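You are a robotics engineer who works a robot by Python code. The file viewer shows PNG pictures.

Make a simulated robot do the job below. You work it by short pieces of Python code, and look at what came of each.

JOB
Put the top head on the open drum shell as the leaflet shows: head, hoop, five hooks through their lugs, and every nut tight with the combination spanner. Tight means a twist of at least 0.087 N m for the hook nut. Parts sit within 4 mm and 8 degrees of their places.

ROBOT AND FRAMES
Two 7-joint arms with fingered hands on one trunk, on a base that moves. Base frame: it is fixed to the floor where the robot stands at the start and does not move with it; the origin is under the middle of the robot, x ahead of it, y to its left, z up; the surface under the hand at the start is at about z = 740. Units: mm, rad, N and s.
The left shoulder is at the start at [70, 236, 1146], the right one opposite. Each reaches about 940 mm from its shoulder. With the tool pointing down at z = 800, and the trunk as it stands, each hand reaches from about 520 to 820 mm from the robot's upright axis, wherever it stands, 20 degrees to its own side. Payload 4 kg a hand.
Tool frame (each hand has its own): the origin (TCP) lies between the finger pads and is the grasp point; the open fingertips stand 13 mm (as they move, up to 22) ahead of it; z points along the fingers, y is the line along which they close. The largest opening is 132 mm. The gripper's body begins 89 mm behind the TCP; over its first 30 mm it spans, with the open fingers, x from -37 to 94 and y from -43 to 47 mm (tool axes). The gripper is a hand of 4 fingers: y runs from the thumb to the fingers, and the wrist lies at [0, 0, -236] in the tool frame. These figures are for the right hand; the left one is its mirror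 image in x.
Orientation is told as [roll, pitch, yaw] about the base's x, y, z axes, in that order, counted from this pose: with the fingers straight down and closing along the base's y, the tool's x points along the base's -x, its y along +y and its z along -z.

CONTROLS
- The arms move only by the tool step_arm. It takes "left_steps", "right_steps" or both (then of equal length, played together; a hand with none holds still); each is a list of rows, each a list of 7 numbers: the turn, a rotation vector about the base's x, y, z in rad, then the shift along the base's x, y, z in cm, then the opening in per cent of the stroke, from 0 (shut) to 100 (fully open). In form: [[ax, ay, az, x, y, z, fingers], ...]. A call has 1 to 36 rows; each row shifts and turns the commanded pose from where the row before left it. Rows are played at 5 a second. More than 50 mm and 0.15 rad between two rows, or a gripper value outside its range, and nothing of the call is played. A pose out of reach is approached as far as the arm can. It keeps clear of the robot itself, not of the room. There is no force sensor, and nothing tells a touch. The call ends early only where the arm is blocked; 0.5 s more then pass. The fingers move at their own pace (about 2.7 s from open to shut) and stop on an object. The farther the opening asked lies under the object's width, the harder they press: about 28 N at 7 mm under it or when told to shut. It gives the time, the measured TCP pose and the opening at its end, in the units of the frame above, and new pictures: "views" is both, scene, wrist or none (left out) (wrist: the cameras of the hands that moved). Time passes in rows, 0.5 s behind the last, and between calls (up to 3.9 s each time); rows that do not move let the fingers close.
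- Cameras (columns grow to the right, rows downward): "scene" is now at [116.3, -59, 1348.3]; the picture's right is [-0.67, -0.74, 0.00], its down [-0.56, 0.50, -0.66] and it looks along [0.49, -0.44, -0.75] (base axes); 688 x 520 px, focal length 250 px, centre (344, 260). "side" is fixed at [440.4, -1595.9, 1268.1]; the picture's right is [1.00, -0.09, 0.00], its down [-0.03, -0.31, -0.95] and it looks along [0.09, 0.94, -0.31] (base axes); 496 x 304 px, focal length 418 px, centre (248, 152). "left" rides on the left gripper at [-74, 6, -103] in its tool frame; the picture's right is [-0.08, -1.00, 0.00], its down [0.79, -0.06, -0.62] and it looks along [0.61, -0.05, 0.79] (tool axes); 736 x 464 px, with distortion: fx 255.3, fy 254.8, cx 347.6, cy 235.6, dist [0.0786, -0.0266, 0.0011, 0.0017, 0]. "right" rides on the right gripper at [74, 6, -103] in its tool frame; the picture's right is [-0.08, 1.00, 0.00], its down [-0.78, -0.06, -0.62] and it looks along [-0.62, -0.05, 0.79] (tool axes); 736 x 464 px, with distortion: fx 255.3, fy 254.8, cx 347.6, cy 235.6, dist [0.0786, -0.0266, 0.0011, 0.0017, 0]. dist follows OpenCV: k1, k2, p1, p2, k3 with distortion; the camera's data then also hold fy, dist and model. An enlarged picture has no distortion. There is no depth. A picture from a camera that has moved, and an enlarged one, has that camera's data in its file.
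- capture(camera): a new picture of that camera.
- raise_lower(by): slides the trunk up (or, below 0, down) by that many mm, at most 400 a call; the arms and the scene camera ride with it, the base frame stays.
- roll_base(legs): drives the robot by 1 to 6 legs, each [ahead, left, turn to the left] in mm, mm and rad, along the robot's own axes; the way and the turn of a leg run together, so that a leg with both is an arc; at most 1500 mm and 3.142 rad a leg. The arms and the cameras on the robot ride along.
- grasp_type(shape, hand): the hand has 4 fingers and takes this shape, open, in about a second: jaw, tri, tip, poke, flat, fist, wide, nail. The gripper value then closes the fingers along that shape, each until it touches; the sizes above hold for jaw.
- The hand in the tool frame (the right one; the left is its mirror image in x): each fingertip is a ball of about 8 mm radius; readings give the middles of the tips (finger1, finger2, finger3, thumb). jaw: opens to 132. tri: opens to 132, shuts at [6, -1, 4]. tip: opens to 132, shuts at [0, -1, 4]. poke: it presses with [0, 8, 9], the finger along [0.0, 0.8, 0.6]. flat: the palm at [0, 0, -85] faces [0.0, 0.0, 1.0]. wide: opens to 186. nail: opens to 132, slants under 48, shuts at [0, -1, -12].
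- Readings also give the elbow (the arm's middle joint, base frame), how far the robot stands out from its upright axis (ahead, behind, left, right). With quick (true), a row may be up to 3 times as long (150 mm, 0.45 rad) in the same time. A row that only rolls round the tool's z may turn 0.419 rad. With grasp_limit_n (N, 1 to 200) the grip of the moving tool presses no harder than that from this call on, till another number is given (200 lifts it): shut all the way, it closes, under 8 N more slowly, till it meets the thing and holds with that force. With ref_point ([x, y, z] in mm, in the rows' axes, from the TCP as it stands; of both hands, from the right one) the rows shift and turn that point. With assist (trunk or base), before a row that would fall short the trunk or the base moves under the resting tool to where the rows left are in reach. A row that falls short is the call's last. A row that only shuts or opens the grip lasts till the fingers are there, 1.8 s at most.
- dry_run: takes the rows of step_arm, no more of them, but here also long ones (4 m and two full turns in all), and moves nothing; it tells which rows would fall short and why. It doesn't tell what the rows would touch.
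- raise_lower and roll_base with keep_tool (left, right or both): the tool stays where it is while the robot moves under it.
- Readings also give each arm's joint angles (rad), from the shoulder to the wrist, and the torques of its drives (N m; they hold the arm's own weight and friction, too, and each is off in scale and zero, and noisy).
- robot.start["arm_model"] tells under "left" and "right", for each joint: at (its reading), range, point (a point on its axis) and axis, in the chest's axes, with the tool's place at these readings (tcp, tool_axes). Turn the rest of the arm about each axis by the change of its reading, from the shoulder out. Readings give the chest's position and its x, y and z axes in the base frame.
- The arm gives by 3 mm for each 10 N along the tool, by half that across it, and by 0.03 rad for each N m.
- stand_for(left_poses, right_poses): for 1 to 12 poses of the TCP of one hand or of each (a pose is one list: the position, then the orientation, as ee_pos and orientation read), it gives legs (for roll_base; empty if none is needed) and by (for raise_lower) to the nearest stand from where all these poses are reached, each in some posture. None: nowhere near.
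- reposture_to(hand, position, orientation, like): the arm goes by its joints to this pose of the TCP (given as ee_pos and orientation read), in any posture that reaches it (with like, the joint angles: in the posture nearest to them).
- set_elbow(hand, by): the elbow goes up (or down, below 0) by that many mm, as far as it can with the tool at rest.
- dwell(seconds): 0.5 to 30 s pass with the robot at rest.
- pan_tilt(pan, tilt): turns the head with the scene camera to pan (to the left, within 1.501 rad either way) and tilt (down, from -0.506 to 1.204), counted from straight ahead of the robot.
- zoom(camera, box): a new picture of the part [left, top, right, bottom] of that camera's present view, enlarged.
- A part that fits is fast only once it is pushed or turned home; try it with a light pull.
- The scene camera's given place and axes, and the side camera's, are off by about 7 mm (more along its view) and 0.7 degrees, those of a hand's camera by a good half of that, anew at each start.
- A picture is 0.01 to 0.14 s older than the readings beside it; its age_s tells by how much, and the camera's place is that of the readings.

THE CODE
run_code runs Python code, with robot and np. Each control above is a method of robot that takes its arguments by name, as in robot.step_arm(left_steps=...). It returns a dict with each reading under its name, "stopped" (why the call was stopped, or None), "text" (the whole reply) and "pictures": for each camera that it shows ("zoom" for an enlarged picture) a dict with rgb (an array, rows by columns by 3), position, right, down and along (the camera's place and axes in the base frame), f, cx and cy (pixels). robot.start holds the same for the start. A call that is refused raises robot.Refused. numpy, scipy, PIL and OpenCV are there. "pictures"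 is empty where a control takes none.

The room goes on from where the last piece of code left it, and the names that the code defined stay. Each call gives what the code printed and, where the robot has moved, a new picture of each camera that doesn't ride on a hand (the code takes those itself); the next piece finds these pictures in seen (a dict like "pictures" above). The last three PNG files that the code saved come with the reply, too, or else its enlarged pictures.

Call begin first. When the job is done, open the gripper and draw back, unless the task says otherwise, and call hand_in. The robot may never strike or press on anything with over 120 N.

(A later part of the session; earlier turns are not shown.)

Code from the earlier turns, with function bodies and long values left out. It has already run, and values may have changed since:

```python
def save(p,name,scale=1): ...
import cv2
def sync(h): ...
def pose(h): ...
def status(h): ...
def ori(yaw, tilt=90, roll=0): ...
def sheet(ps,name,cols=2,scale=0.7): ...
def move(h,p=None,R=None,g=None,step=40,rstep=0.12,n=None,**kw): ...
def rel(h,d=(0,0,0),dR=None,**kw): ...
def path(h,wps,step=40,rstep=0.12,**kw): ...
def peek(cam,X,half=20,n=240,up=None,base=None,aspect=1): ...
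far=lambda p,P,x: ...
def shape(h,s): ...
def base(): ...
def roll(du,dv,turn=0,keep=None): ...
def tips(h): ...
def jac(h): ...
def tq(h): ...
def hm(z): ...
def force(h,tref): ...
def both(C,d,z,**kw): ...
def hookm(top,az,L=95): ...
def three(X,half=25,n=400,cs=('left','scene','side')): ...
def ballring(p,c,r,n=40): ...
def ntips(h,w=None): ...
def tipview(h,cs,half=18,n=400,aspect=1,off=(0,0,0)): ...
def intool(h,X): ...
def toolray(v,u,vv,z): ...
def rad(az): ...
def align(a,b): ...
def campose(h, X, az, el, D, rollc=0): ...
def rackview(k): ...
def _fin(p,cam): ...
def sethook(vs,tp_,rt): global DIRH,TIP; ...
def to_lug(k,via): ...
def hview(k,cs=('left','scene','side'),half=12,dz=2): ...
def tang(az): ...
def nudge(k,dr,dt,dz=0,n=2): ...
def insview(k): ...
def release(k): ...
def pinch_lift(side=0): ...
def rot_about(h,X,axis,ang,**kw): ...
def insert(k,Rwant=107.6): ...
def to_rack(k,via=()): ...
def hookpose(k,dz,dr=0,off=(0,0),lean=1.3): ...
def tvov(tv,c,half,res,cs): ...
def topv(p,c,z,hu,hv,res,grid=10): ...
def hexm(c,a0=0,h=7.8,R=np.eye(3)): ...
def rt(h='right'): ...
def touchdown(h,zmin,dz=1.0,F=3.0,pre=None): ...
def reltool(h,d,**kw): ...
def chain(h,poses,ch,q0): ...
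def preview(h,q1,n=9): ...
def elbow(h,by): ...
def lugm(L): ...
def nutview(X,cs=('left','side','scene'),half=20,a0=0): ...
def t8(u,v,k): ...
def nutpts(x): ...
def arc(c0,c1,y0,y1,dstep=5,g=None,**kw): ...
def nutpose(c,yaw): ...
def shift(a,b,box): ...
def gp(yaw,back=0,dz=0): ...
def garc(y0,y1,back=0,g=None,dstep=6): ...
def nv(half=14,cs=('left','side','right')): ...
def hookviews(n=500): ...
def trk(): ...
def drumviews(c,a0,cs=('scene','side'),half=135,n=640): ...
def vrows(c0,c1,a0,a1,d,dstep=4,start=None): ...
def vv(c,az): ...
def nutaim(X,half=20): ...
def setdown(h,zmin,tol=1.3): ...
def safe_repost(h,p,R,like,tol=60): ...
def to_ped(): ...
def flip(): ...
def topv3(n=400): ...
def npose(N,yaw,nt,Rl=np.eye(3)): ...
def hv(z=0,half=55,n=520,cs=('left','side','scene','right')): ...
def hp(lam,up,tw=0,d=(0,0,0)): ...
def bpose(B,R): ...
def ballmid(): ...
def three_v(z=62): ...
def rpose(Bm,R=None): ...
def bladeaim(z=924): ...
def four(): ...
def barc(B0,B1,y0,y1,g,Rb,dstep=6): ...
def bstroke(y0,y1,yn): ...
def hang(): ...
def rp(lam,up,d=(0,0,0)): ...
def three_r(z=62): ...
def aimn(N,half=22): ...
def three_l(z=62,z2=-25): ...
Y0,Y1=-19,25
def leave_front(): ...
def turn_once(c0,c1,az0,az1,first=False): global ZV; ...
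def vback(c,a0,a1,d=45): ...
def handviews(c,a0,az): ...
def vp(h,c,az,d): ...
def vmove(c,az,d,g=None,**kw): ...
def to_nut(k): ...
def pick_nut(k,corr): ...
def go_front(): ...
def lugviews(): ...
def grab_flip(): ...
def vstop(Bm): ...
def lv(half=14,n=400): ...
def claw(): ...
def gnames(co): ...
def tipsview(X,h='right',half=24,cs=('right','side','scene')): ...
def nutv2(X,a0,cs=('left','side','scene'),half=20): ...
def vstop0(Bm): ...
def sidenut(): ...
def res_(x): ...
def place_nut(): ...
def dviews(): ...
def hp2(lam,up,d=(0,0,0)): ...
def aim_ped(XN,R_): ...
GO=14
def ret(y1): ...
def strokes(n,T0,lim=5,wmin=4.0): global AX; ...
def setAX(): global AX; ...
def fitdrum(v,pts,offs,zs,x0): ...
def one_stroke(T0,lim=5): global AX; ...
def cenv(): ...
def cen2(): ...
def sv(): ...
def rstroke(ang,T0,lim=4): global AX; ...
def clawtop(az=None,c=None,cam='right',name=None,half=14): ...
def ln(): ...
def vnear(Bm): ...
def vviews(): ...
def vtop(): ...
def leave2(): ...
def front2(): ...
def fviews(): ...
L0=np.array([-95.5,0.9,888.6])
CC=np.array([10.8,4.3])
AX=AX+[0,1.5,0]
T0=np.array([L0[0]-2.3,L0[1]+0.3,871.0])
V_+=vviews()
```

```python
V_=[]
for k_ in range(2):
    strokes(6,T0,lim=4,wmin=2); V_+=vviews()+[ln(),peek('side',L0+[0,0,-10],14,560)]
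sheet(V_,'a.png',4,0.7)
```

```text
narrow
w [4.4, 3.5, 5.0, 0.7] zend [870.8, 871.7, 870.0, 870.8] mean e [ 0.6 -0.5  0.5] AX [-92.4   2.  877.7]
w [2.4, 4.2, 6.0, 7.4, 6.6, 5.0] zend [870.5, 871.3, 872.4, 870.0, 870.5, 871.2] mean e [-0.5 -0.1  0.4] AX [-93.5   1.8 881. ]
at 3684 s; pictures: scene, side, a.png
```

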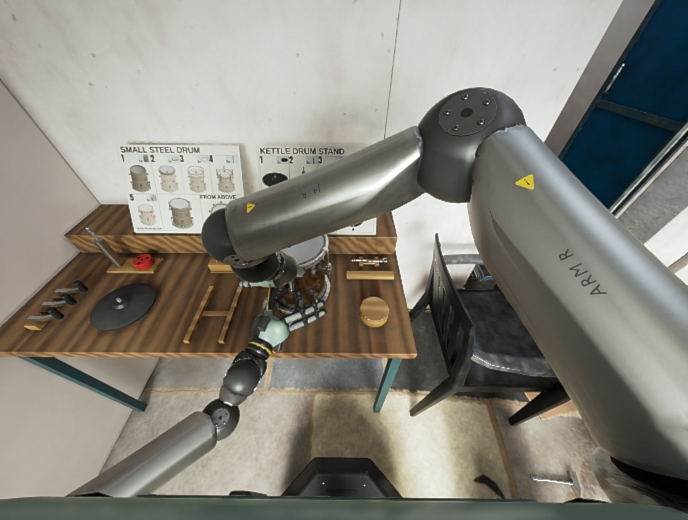

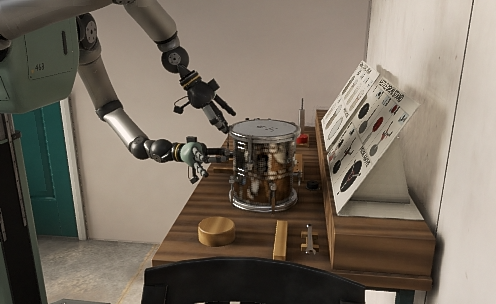

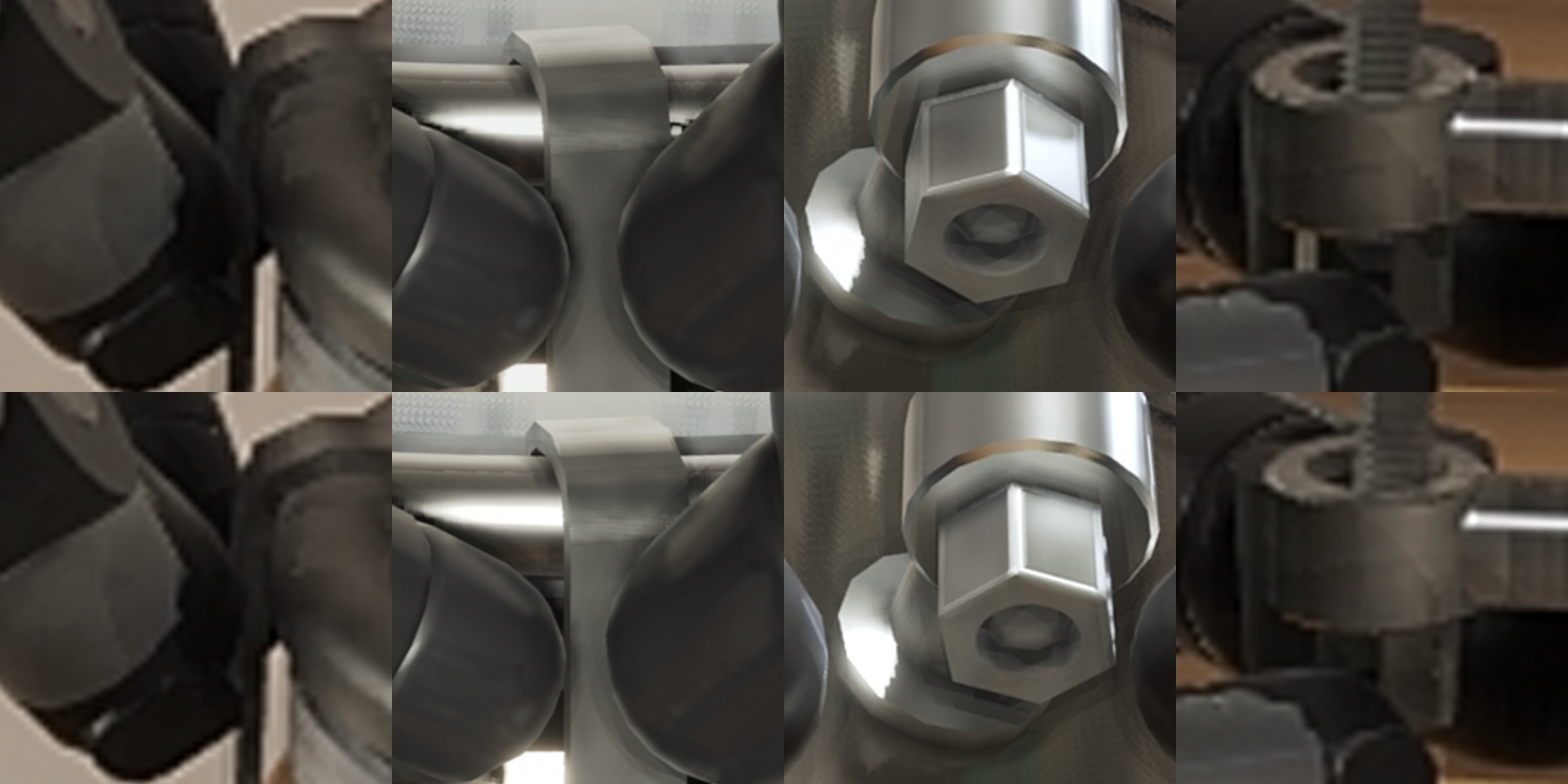

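```python
vtop(); L0=L0+[0.9,-0.7,0]; CC=CC+[0.9,0]; T0=np.array([L0[0]-3.3,L0[1]+0.3,871.2]); V_=[clawtop(),ln(),peek('side',L0+[0,0,-10],14,560)]
for k_ in range(2):
    strokes(4,T0,lim=3,wmin=1); V_+=[clawtop(),ln(),peek('side',L0+[0,0,-10],14,560)]
sheet(V_,'a.png',3,0.7)
```

```text
w [3.3, 3.3, 5.4, 5.5] zend [870.4, 870.6, 870.7, 872.8] mean e [-0.1 -0.7  1.2] AX [-93.6   0.7 884.7]
w [4.3, 6.6, 3.2, 7.1] zend [872.6, 872.3, 871.9, 870.9] mean e [-0.1 -0.3  0.4] AX [-93.7   0.1 886.8]
at 3744 s; pictures: scene, side, a.png
```

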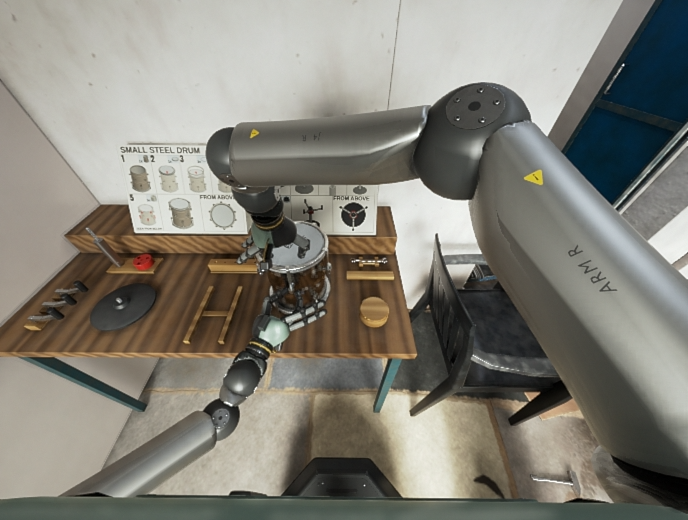

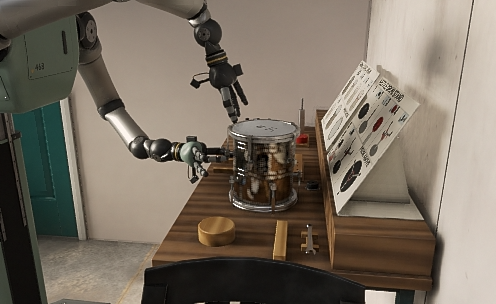

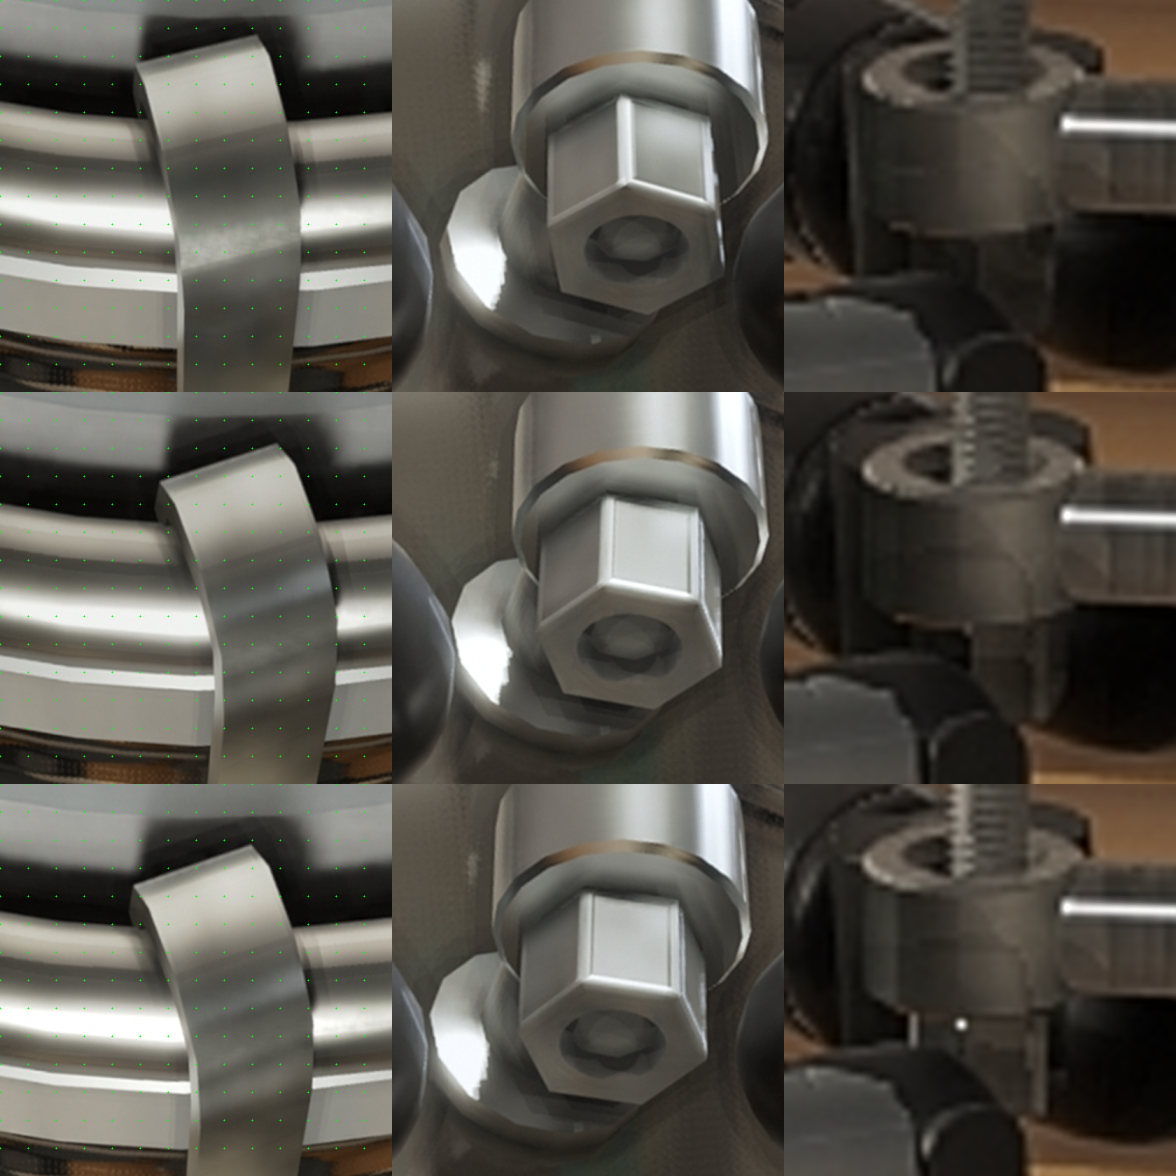

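```python
V_=[]
for k_ in range(6):
    strokes(1,T0,lim=4,wmin=1); V_+=[ln()]
V_+=[clawtop(),peek('side',L0+[0,0,-10],14,560)]
sheet(V_,'a.png',4,0.7)
```

```text
w [6.1] zend [872.3] mean e [ 0.5 -0.9  1. ] AX [-93.6  -0.2 887.7]
w [5.2] zend [871.5] mean e [ 0.7 -0.6 -0.5] AX [-93.3  -0.5 887.7]
w [6.9] zend [871.1] mean e [-0.7  0.6 -0.8] AX [-93.6  -0.2 887.5]
w [6.6] zend [870.8] mean e [-0.1 -0.2  1.2] AX [-93.6  -0.3 888.6]
w [1.9] zend [871.3] mean e [-0.3  0.4  0.6] AX [-93.7  -0.1 889.2]
w [8.3] zend [872.0] mean e [-0.6 -0.6  0.3] AX [-94.   -0.4 889.7]
at 3787 s; pictures: scene, side, a.png
```

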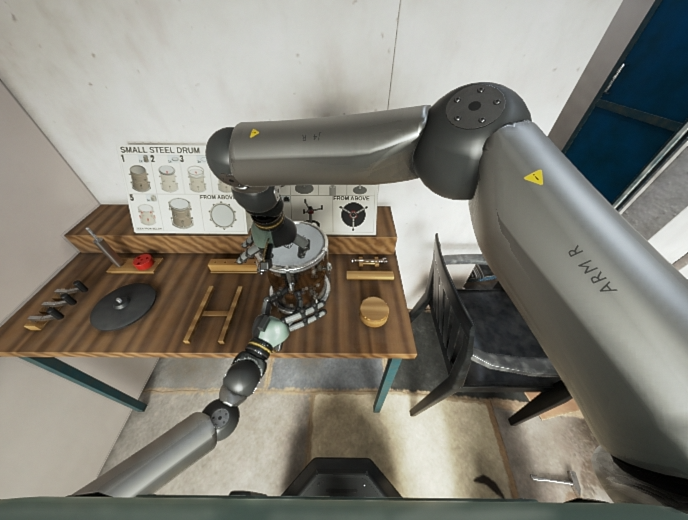

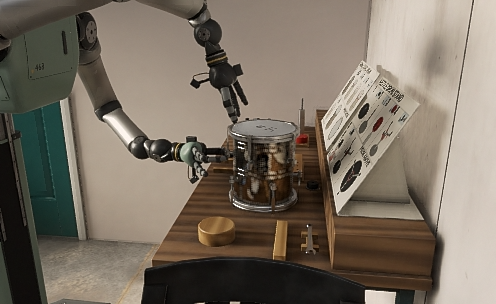

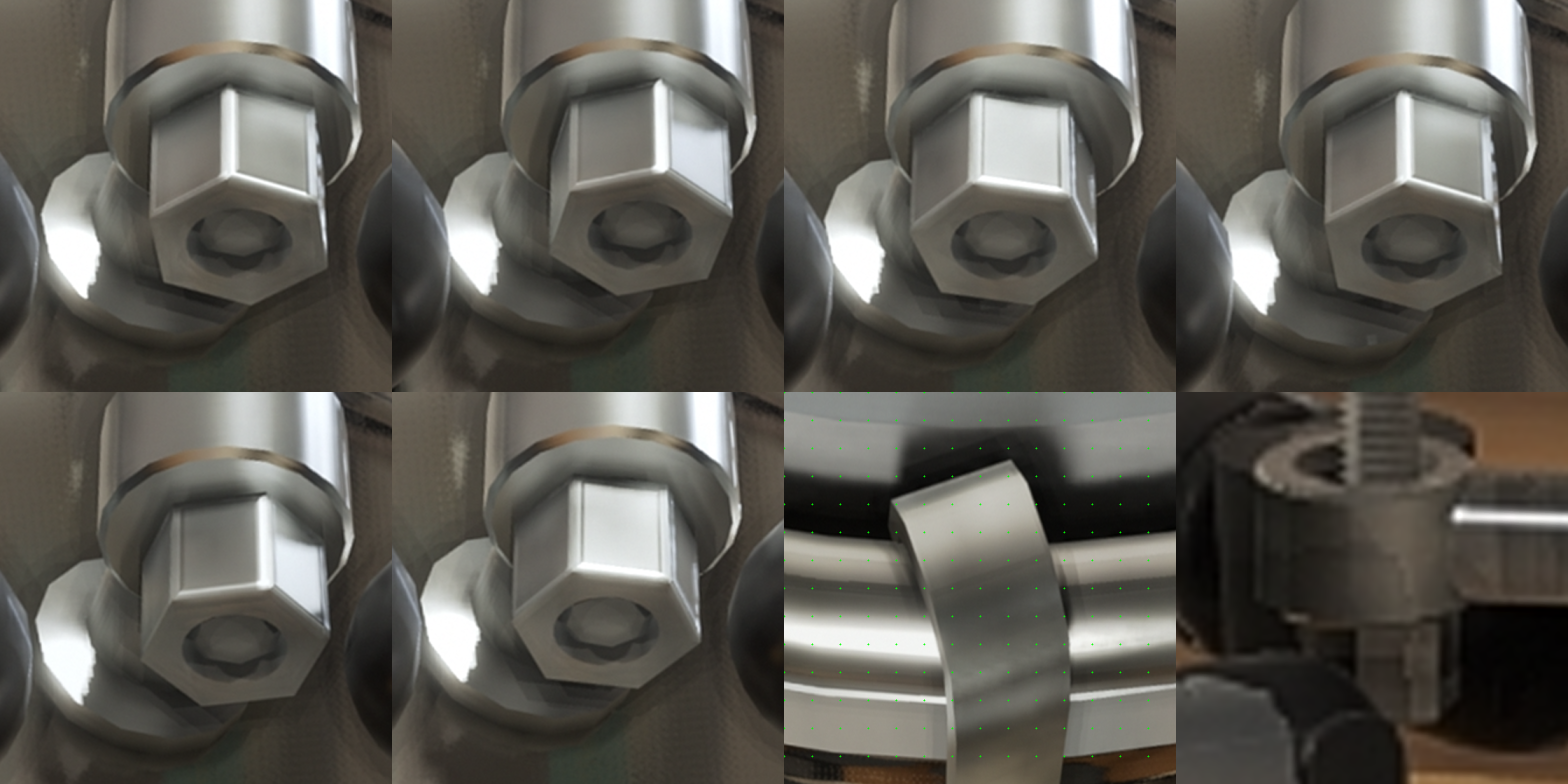

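```python
def run(n,lim=4,extra=True):
    V_=[]; ws=[]
    import io,contextlib
    for k_ in range(n):
        with contextlib.redirect_stdout(io.StringIO()): strokes(1,T0,lim=lim,wmin=0)
        V_+=[ln()]
    print('AX',AX.round(1),pose('left')[0].round(1))
    return V_
V_=run(8); V_+=[clawtop(),peek('side',L0+[0,0,-10],14,560)]
sheet(V_,'a.png',5,0.65)
```

```text
AX [-92.1  -1.6 894.9] [-96.   -0.1 871.7]
at 3844 s; pictures: scene, side, a.png
```

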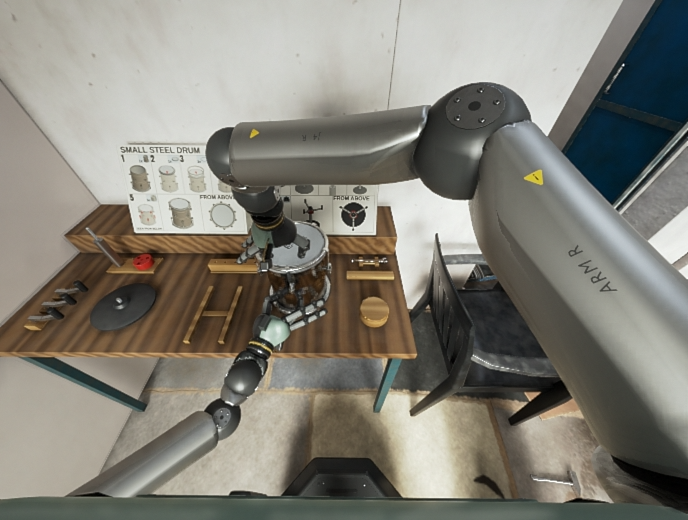

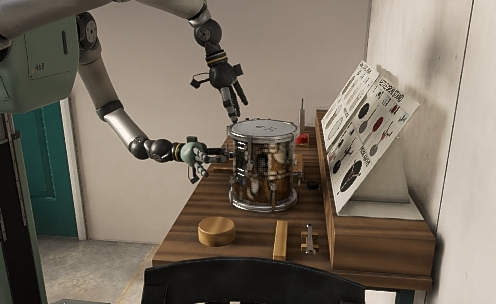

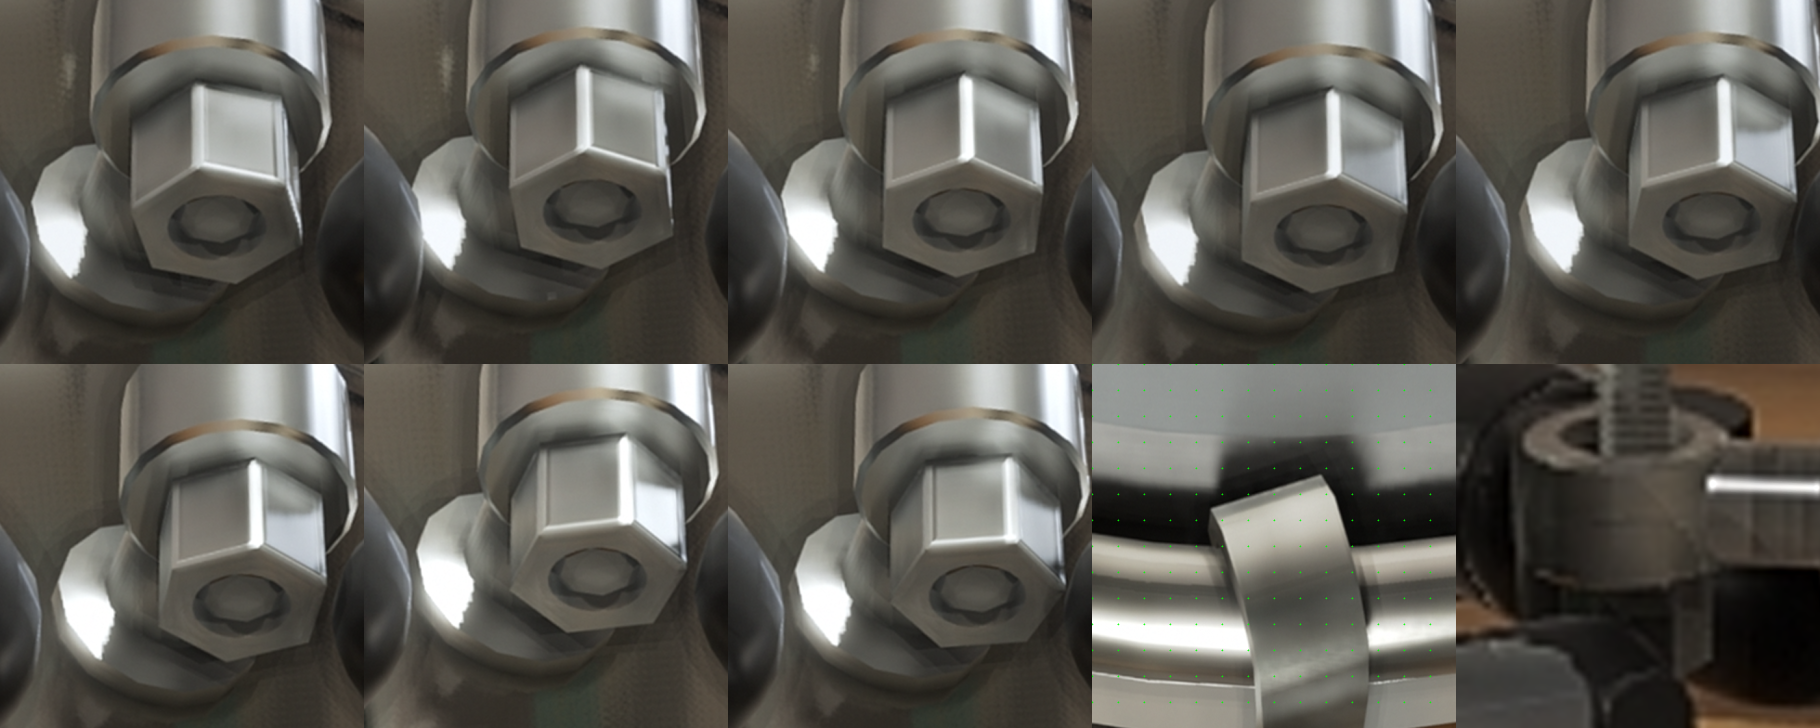

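```python
status('right'); sheet(fviews(),'a.png',4,1); save(peek('side',[10,2,915],115,700,aspect=1.3),'b.png')
```

```text
right pos [-71.5   2.9 995.6] rpy [ -0.2 -18.4   2. ] w 58.9 | err [ 0.4  1.1 -0.6] [-0.1 -0.5  0.1] g 45 q [ 1.97 -0.26 -1.91  1.22 -1.25  0.19  1.46] t 3844.0
at 3844 s; pictures: a.png, b.png
```

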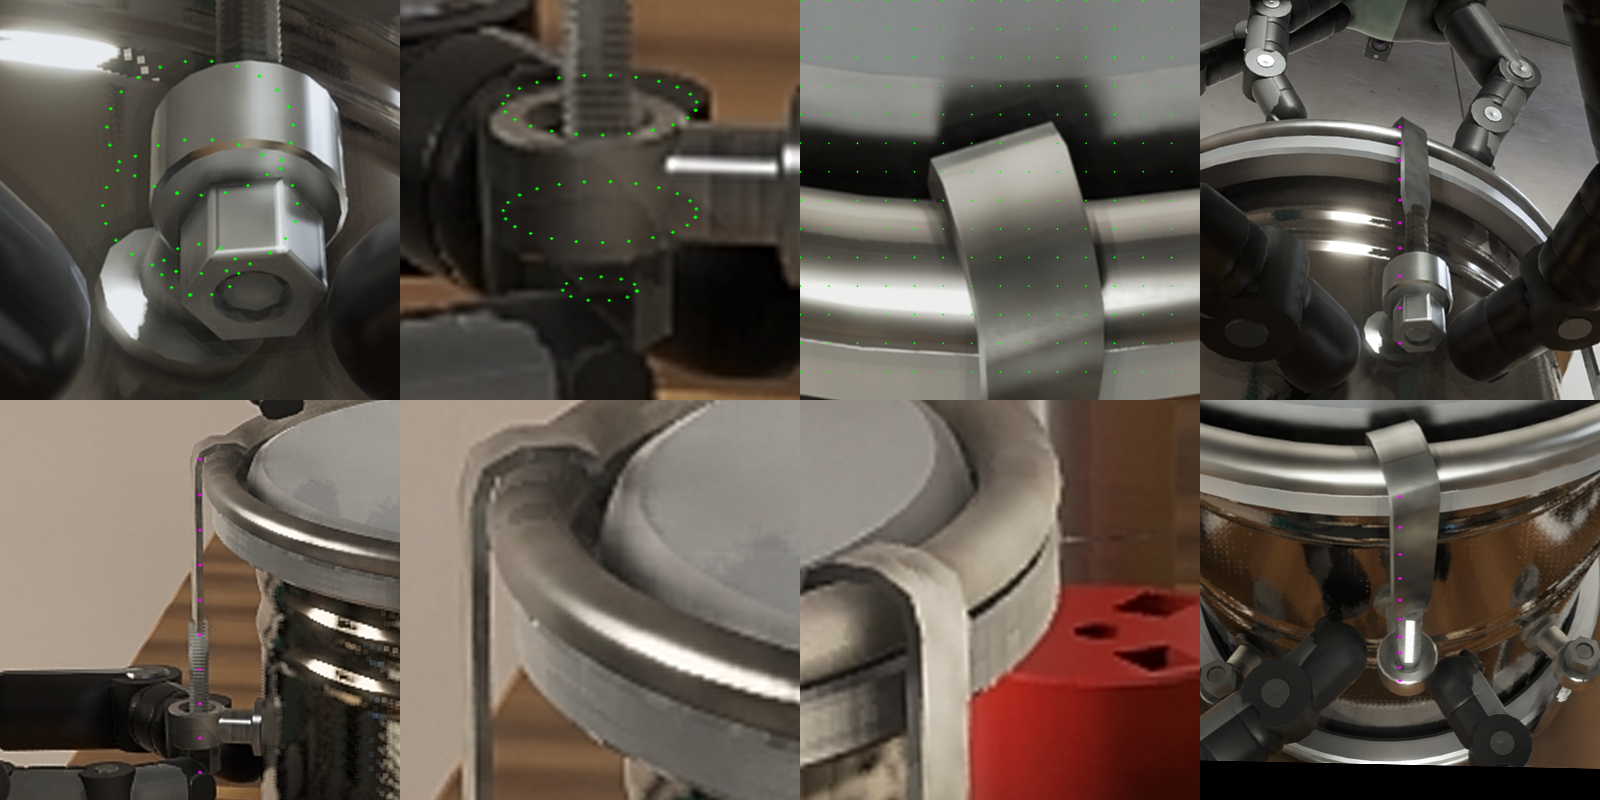

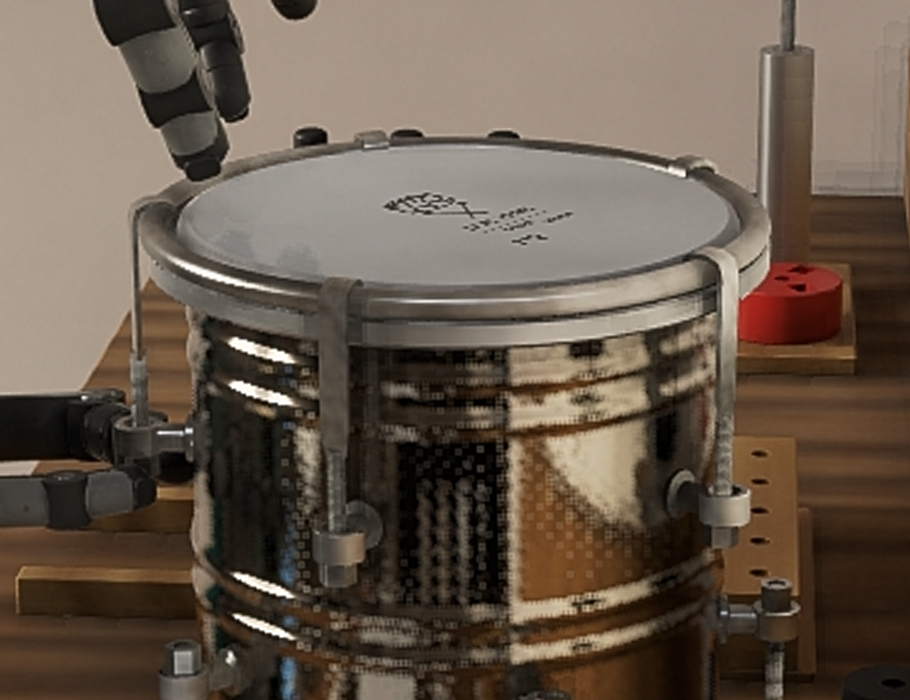

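```python
dL=np.array([-95.8,-2.6,888.6])-L0; L0=L0+dL; AZ=183.7; CC=np.array([10.3,4.2]); AX=AX+dL; path('left',[(*gp(Y0),GO,2)],q=True)
T0=np.array([L0[0]-2.7,L0[1]+0.6,871.3]); V_=[]
rstroke(40,T0,5); V_+=[clawtop(),ln()]
sheet(V_,'a.png',4,0.7)
```

```text
w 6.1
at 3852 s; pictures: scene, side, a.png
```

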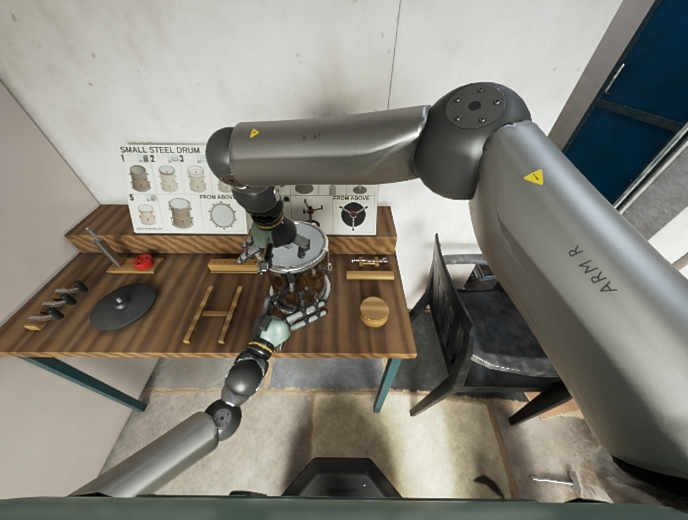

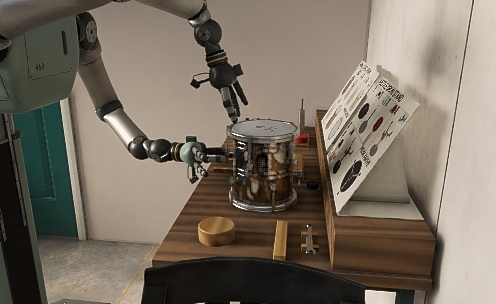

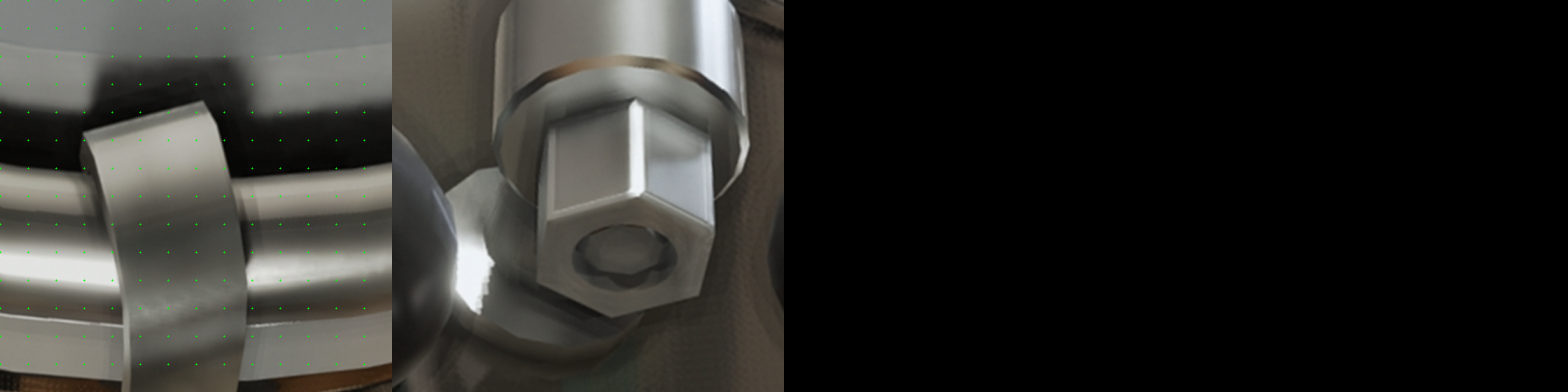

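```python
V_=[]
for k_ in range(2): rstroke(35,T0,5); V_+=[clawtop(),ln()]
sheet(V_,'a.png',4,0.7)
```

```text
w 3.5
w 5.4
at 3865 s; pictures: scene, side, a.png
```

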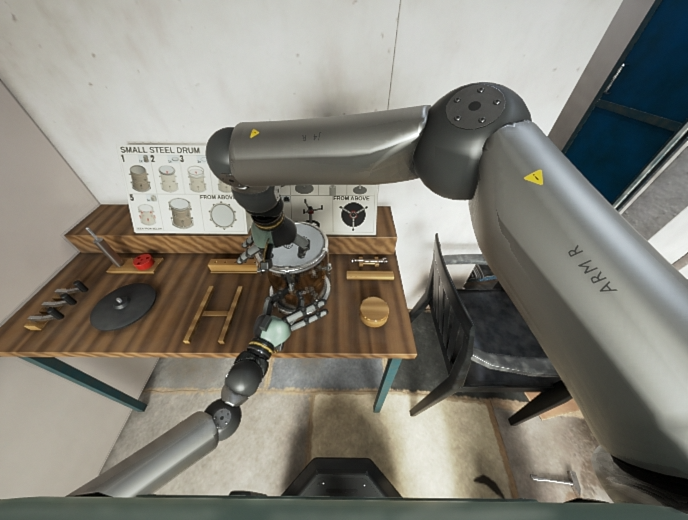

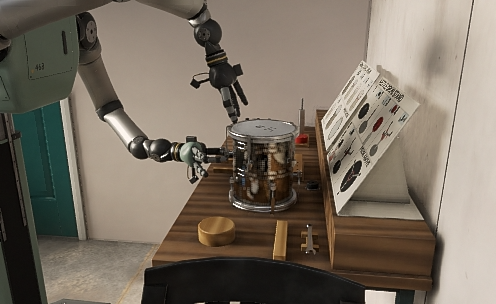

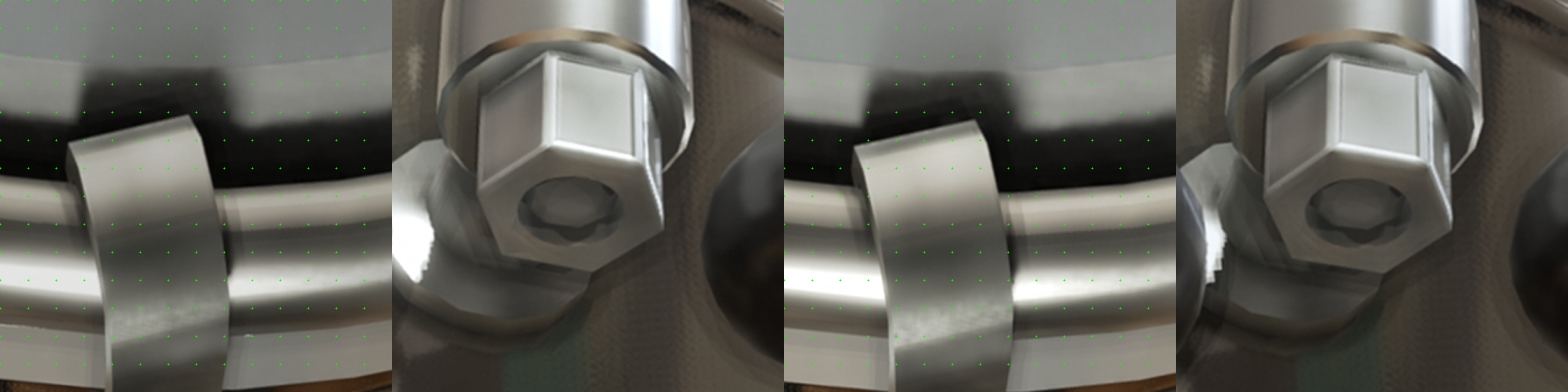

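```python
def gv(): return [peek('left',L0+[0,0,-13],20,450),peek('side',L0+[0,0,-13],20,450),peek('right',L0+[0,0,-13],20,450)]
A_=gv(); status('left')
path('left',[(None,None,0,1),(None,None,0,2)],grasp_limit_n=3); B_=gv()
path('left',[(None,None,GO,1),(None,None,GO,1)],q=True)
sheet(A_+B_,'a.png',3,1)
```

```text
left pos [-98.6  -0.9 872. ] rpy [176.1  86.6 -22.1] w 17.8 | err [ -1.    3.7 -23.3] [-0.   0.6  0.7] g 14 q [-0.1   0.66 -0.76  1.92  0.57  0.03 -1.14] t 3864.8
left pos [-98.1  -3.1 871.7] rpy [176.   86.4 -22.3] w 3.4 | err [ -0.6   1.4 -23.6] [-0.1  0.5  0.7] g 0 q [-0.1   0.66 -0.76  1.92  0.57  0.03 -1.14] t 3866.3
at 3868 s; pictures: scene, side, a.png
```

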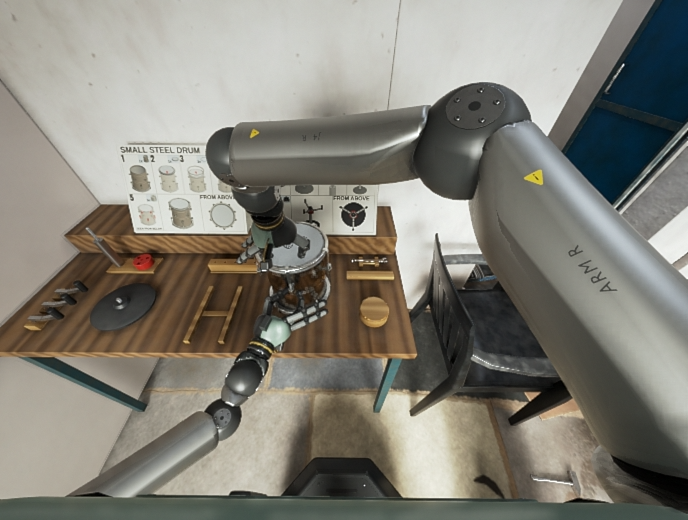

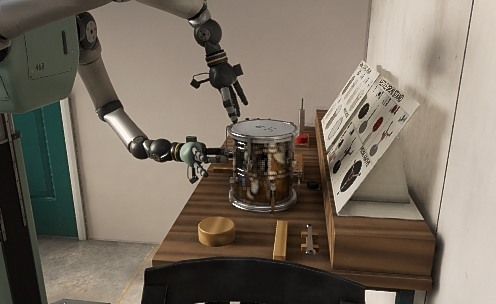

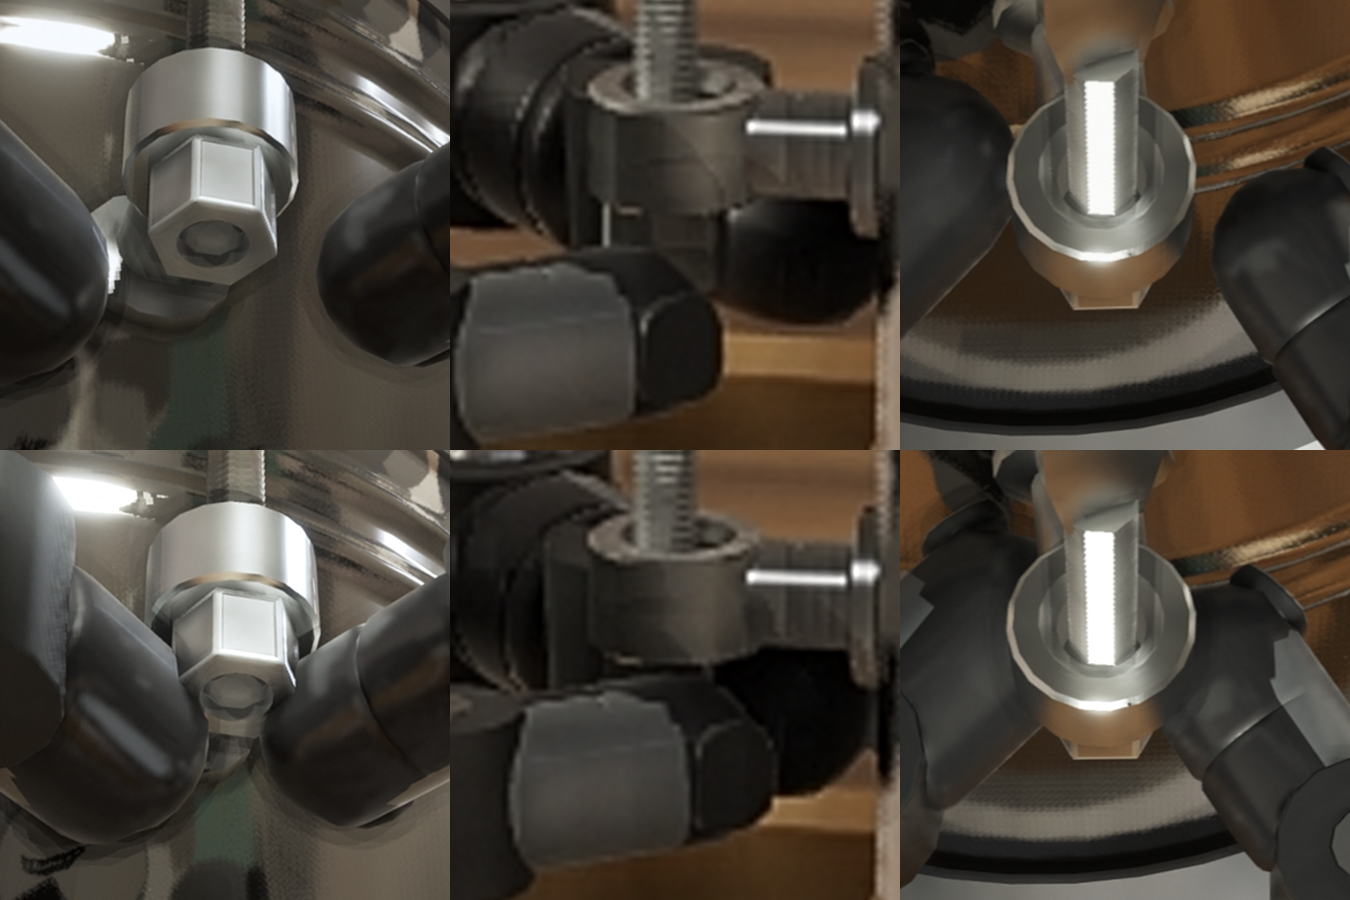

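```python
AX=AX+[-4,0,0]; path('left',[(*gp(Y0),GO,2)],q=True); T0=np.array([L0[0]-6.7,L0[1]+1.8,871.8])
path('left',[(None,None,0,1),(None,None,0,2)],grasp_limit_n=3); B_=gv()
path('left',[(None,None,GO,1),(None,None,GO,1)],q=True)
rstroke(30,T0,4)
sheet(B_+[cv2.resize(v if isinstance(v,np.ndarray) else v['rgb'],(450,450)) for v in (clawtop(),ln())],'a.png',3,1)
```

```text
left pos [-101.3   -2.7  871.1] rpy [176.   86.6 -22.3] w 5.3 | err [  0.2   1.8 -24.2] [-0.   0.6  0.8] g 0 q [-0.11  0.66 -0.76  1.93  0.57  0.03 -1.14] t 3870.0
w 8.4
at 3878 s; pictures: scene, side, a.png
```

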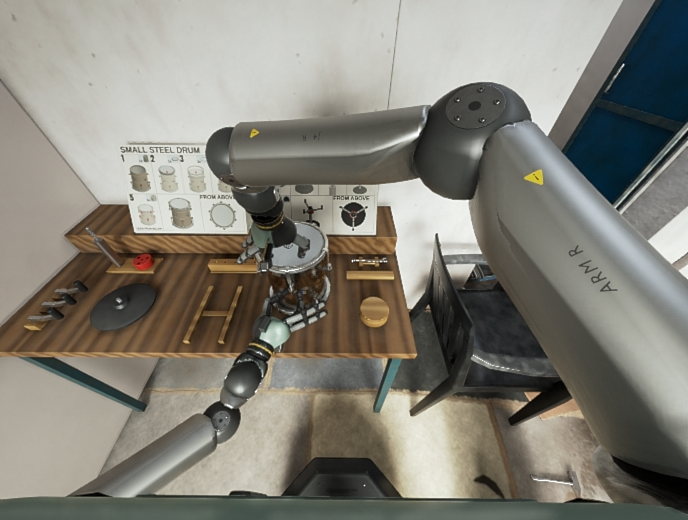

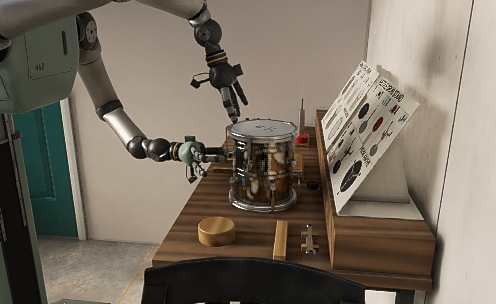

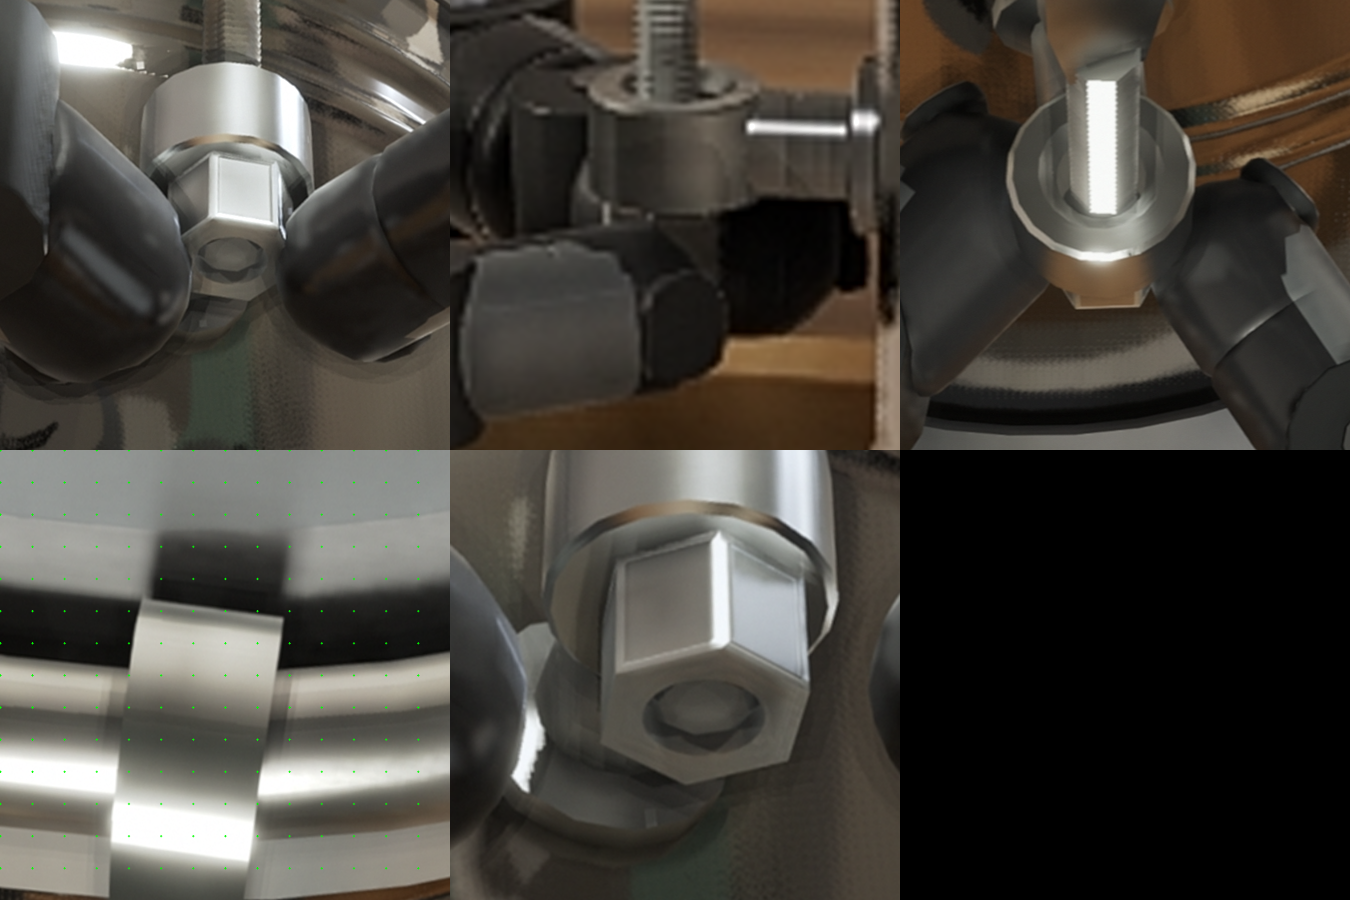

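```python
def vnear(Bm):
    Bm=np.array(Bm,float); sync('right')
    path('right',[(*rpose([Bm[0]-10,Bm[1],992],ori(AZ-180,55,0)),10),(*rpose(Bm+[-8,0,3],ori(AZ-180,55,0)),0),(None,None,0,3)],step=15,rstep=0.08,q=True,grasp_limit_n=4)
    sync('right'); path('right',[(*rpose(Bm,ori(AZ-180,55,0)),0,3)])
vnear([-109.5,-2.3,953]); sheet(vviews()+[peek('right',L0+[0,0,20],40,560)],'a.png',3,0.8)
```

```text
right pos [-112.8   -1.1  955.6] rpy [ -0.1 -35.1   4. ] w 0.0 | err [-0.7  0.3 -1. ] [-0.1 -0.1  0.2] g 0 q [ 1.96 -0.25 -1.95  1.62 -1.22 -0.25  1.81] t 3881.4
at 3881 s; pictures: scene, side, a.png
```

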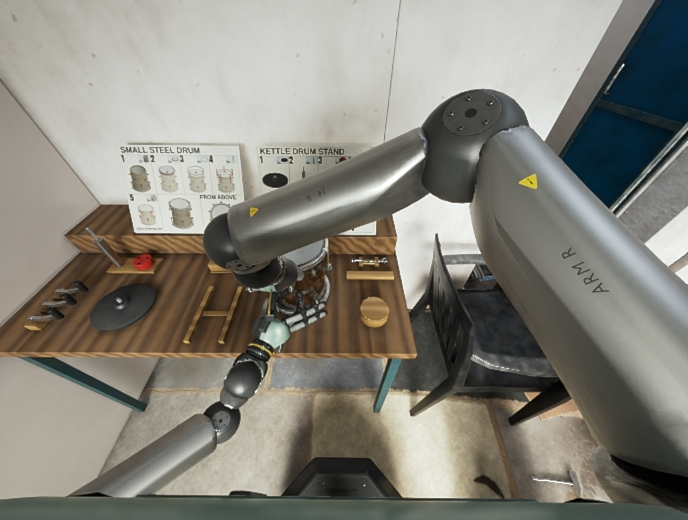

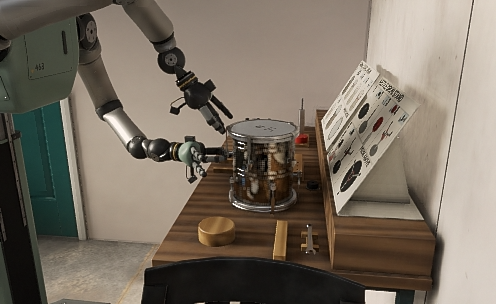

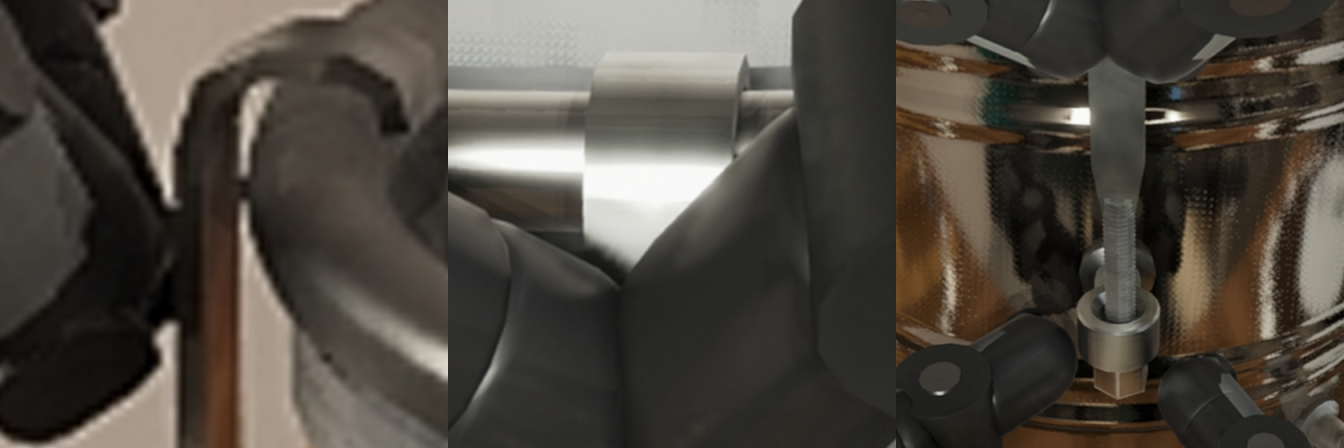

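```python
rel('right',[0,-1.8,0],n=2,q=True); rel('right',[2.8,0,0],n=3,q=True); V_=vviews()+[ln()]
strokes(1,T0,lim=3,wmin=2); V_+=vviews()+[ln()]
strokes(1,T0,lim=3,wmin=2); V_+=vviews()+[ln()]
sheet(V_,'a.png',3,0.7)
```

```text
w [8.6] zend [873.4] mean e [1.2 0.6 1.3] AX [-97.   -3.6 897.7]
w [6.6] zend [873.6] mean e [ 1.4 -0.1 -0.4] AX [-96.4  -3.7 897.7]
at 3898 s; pictures: scene, side, a.png
```

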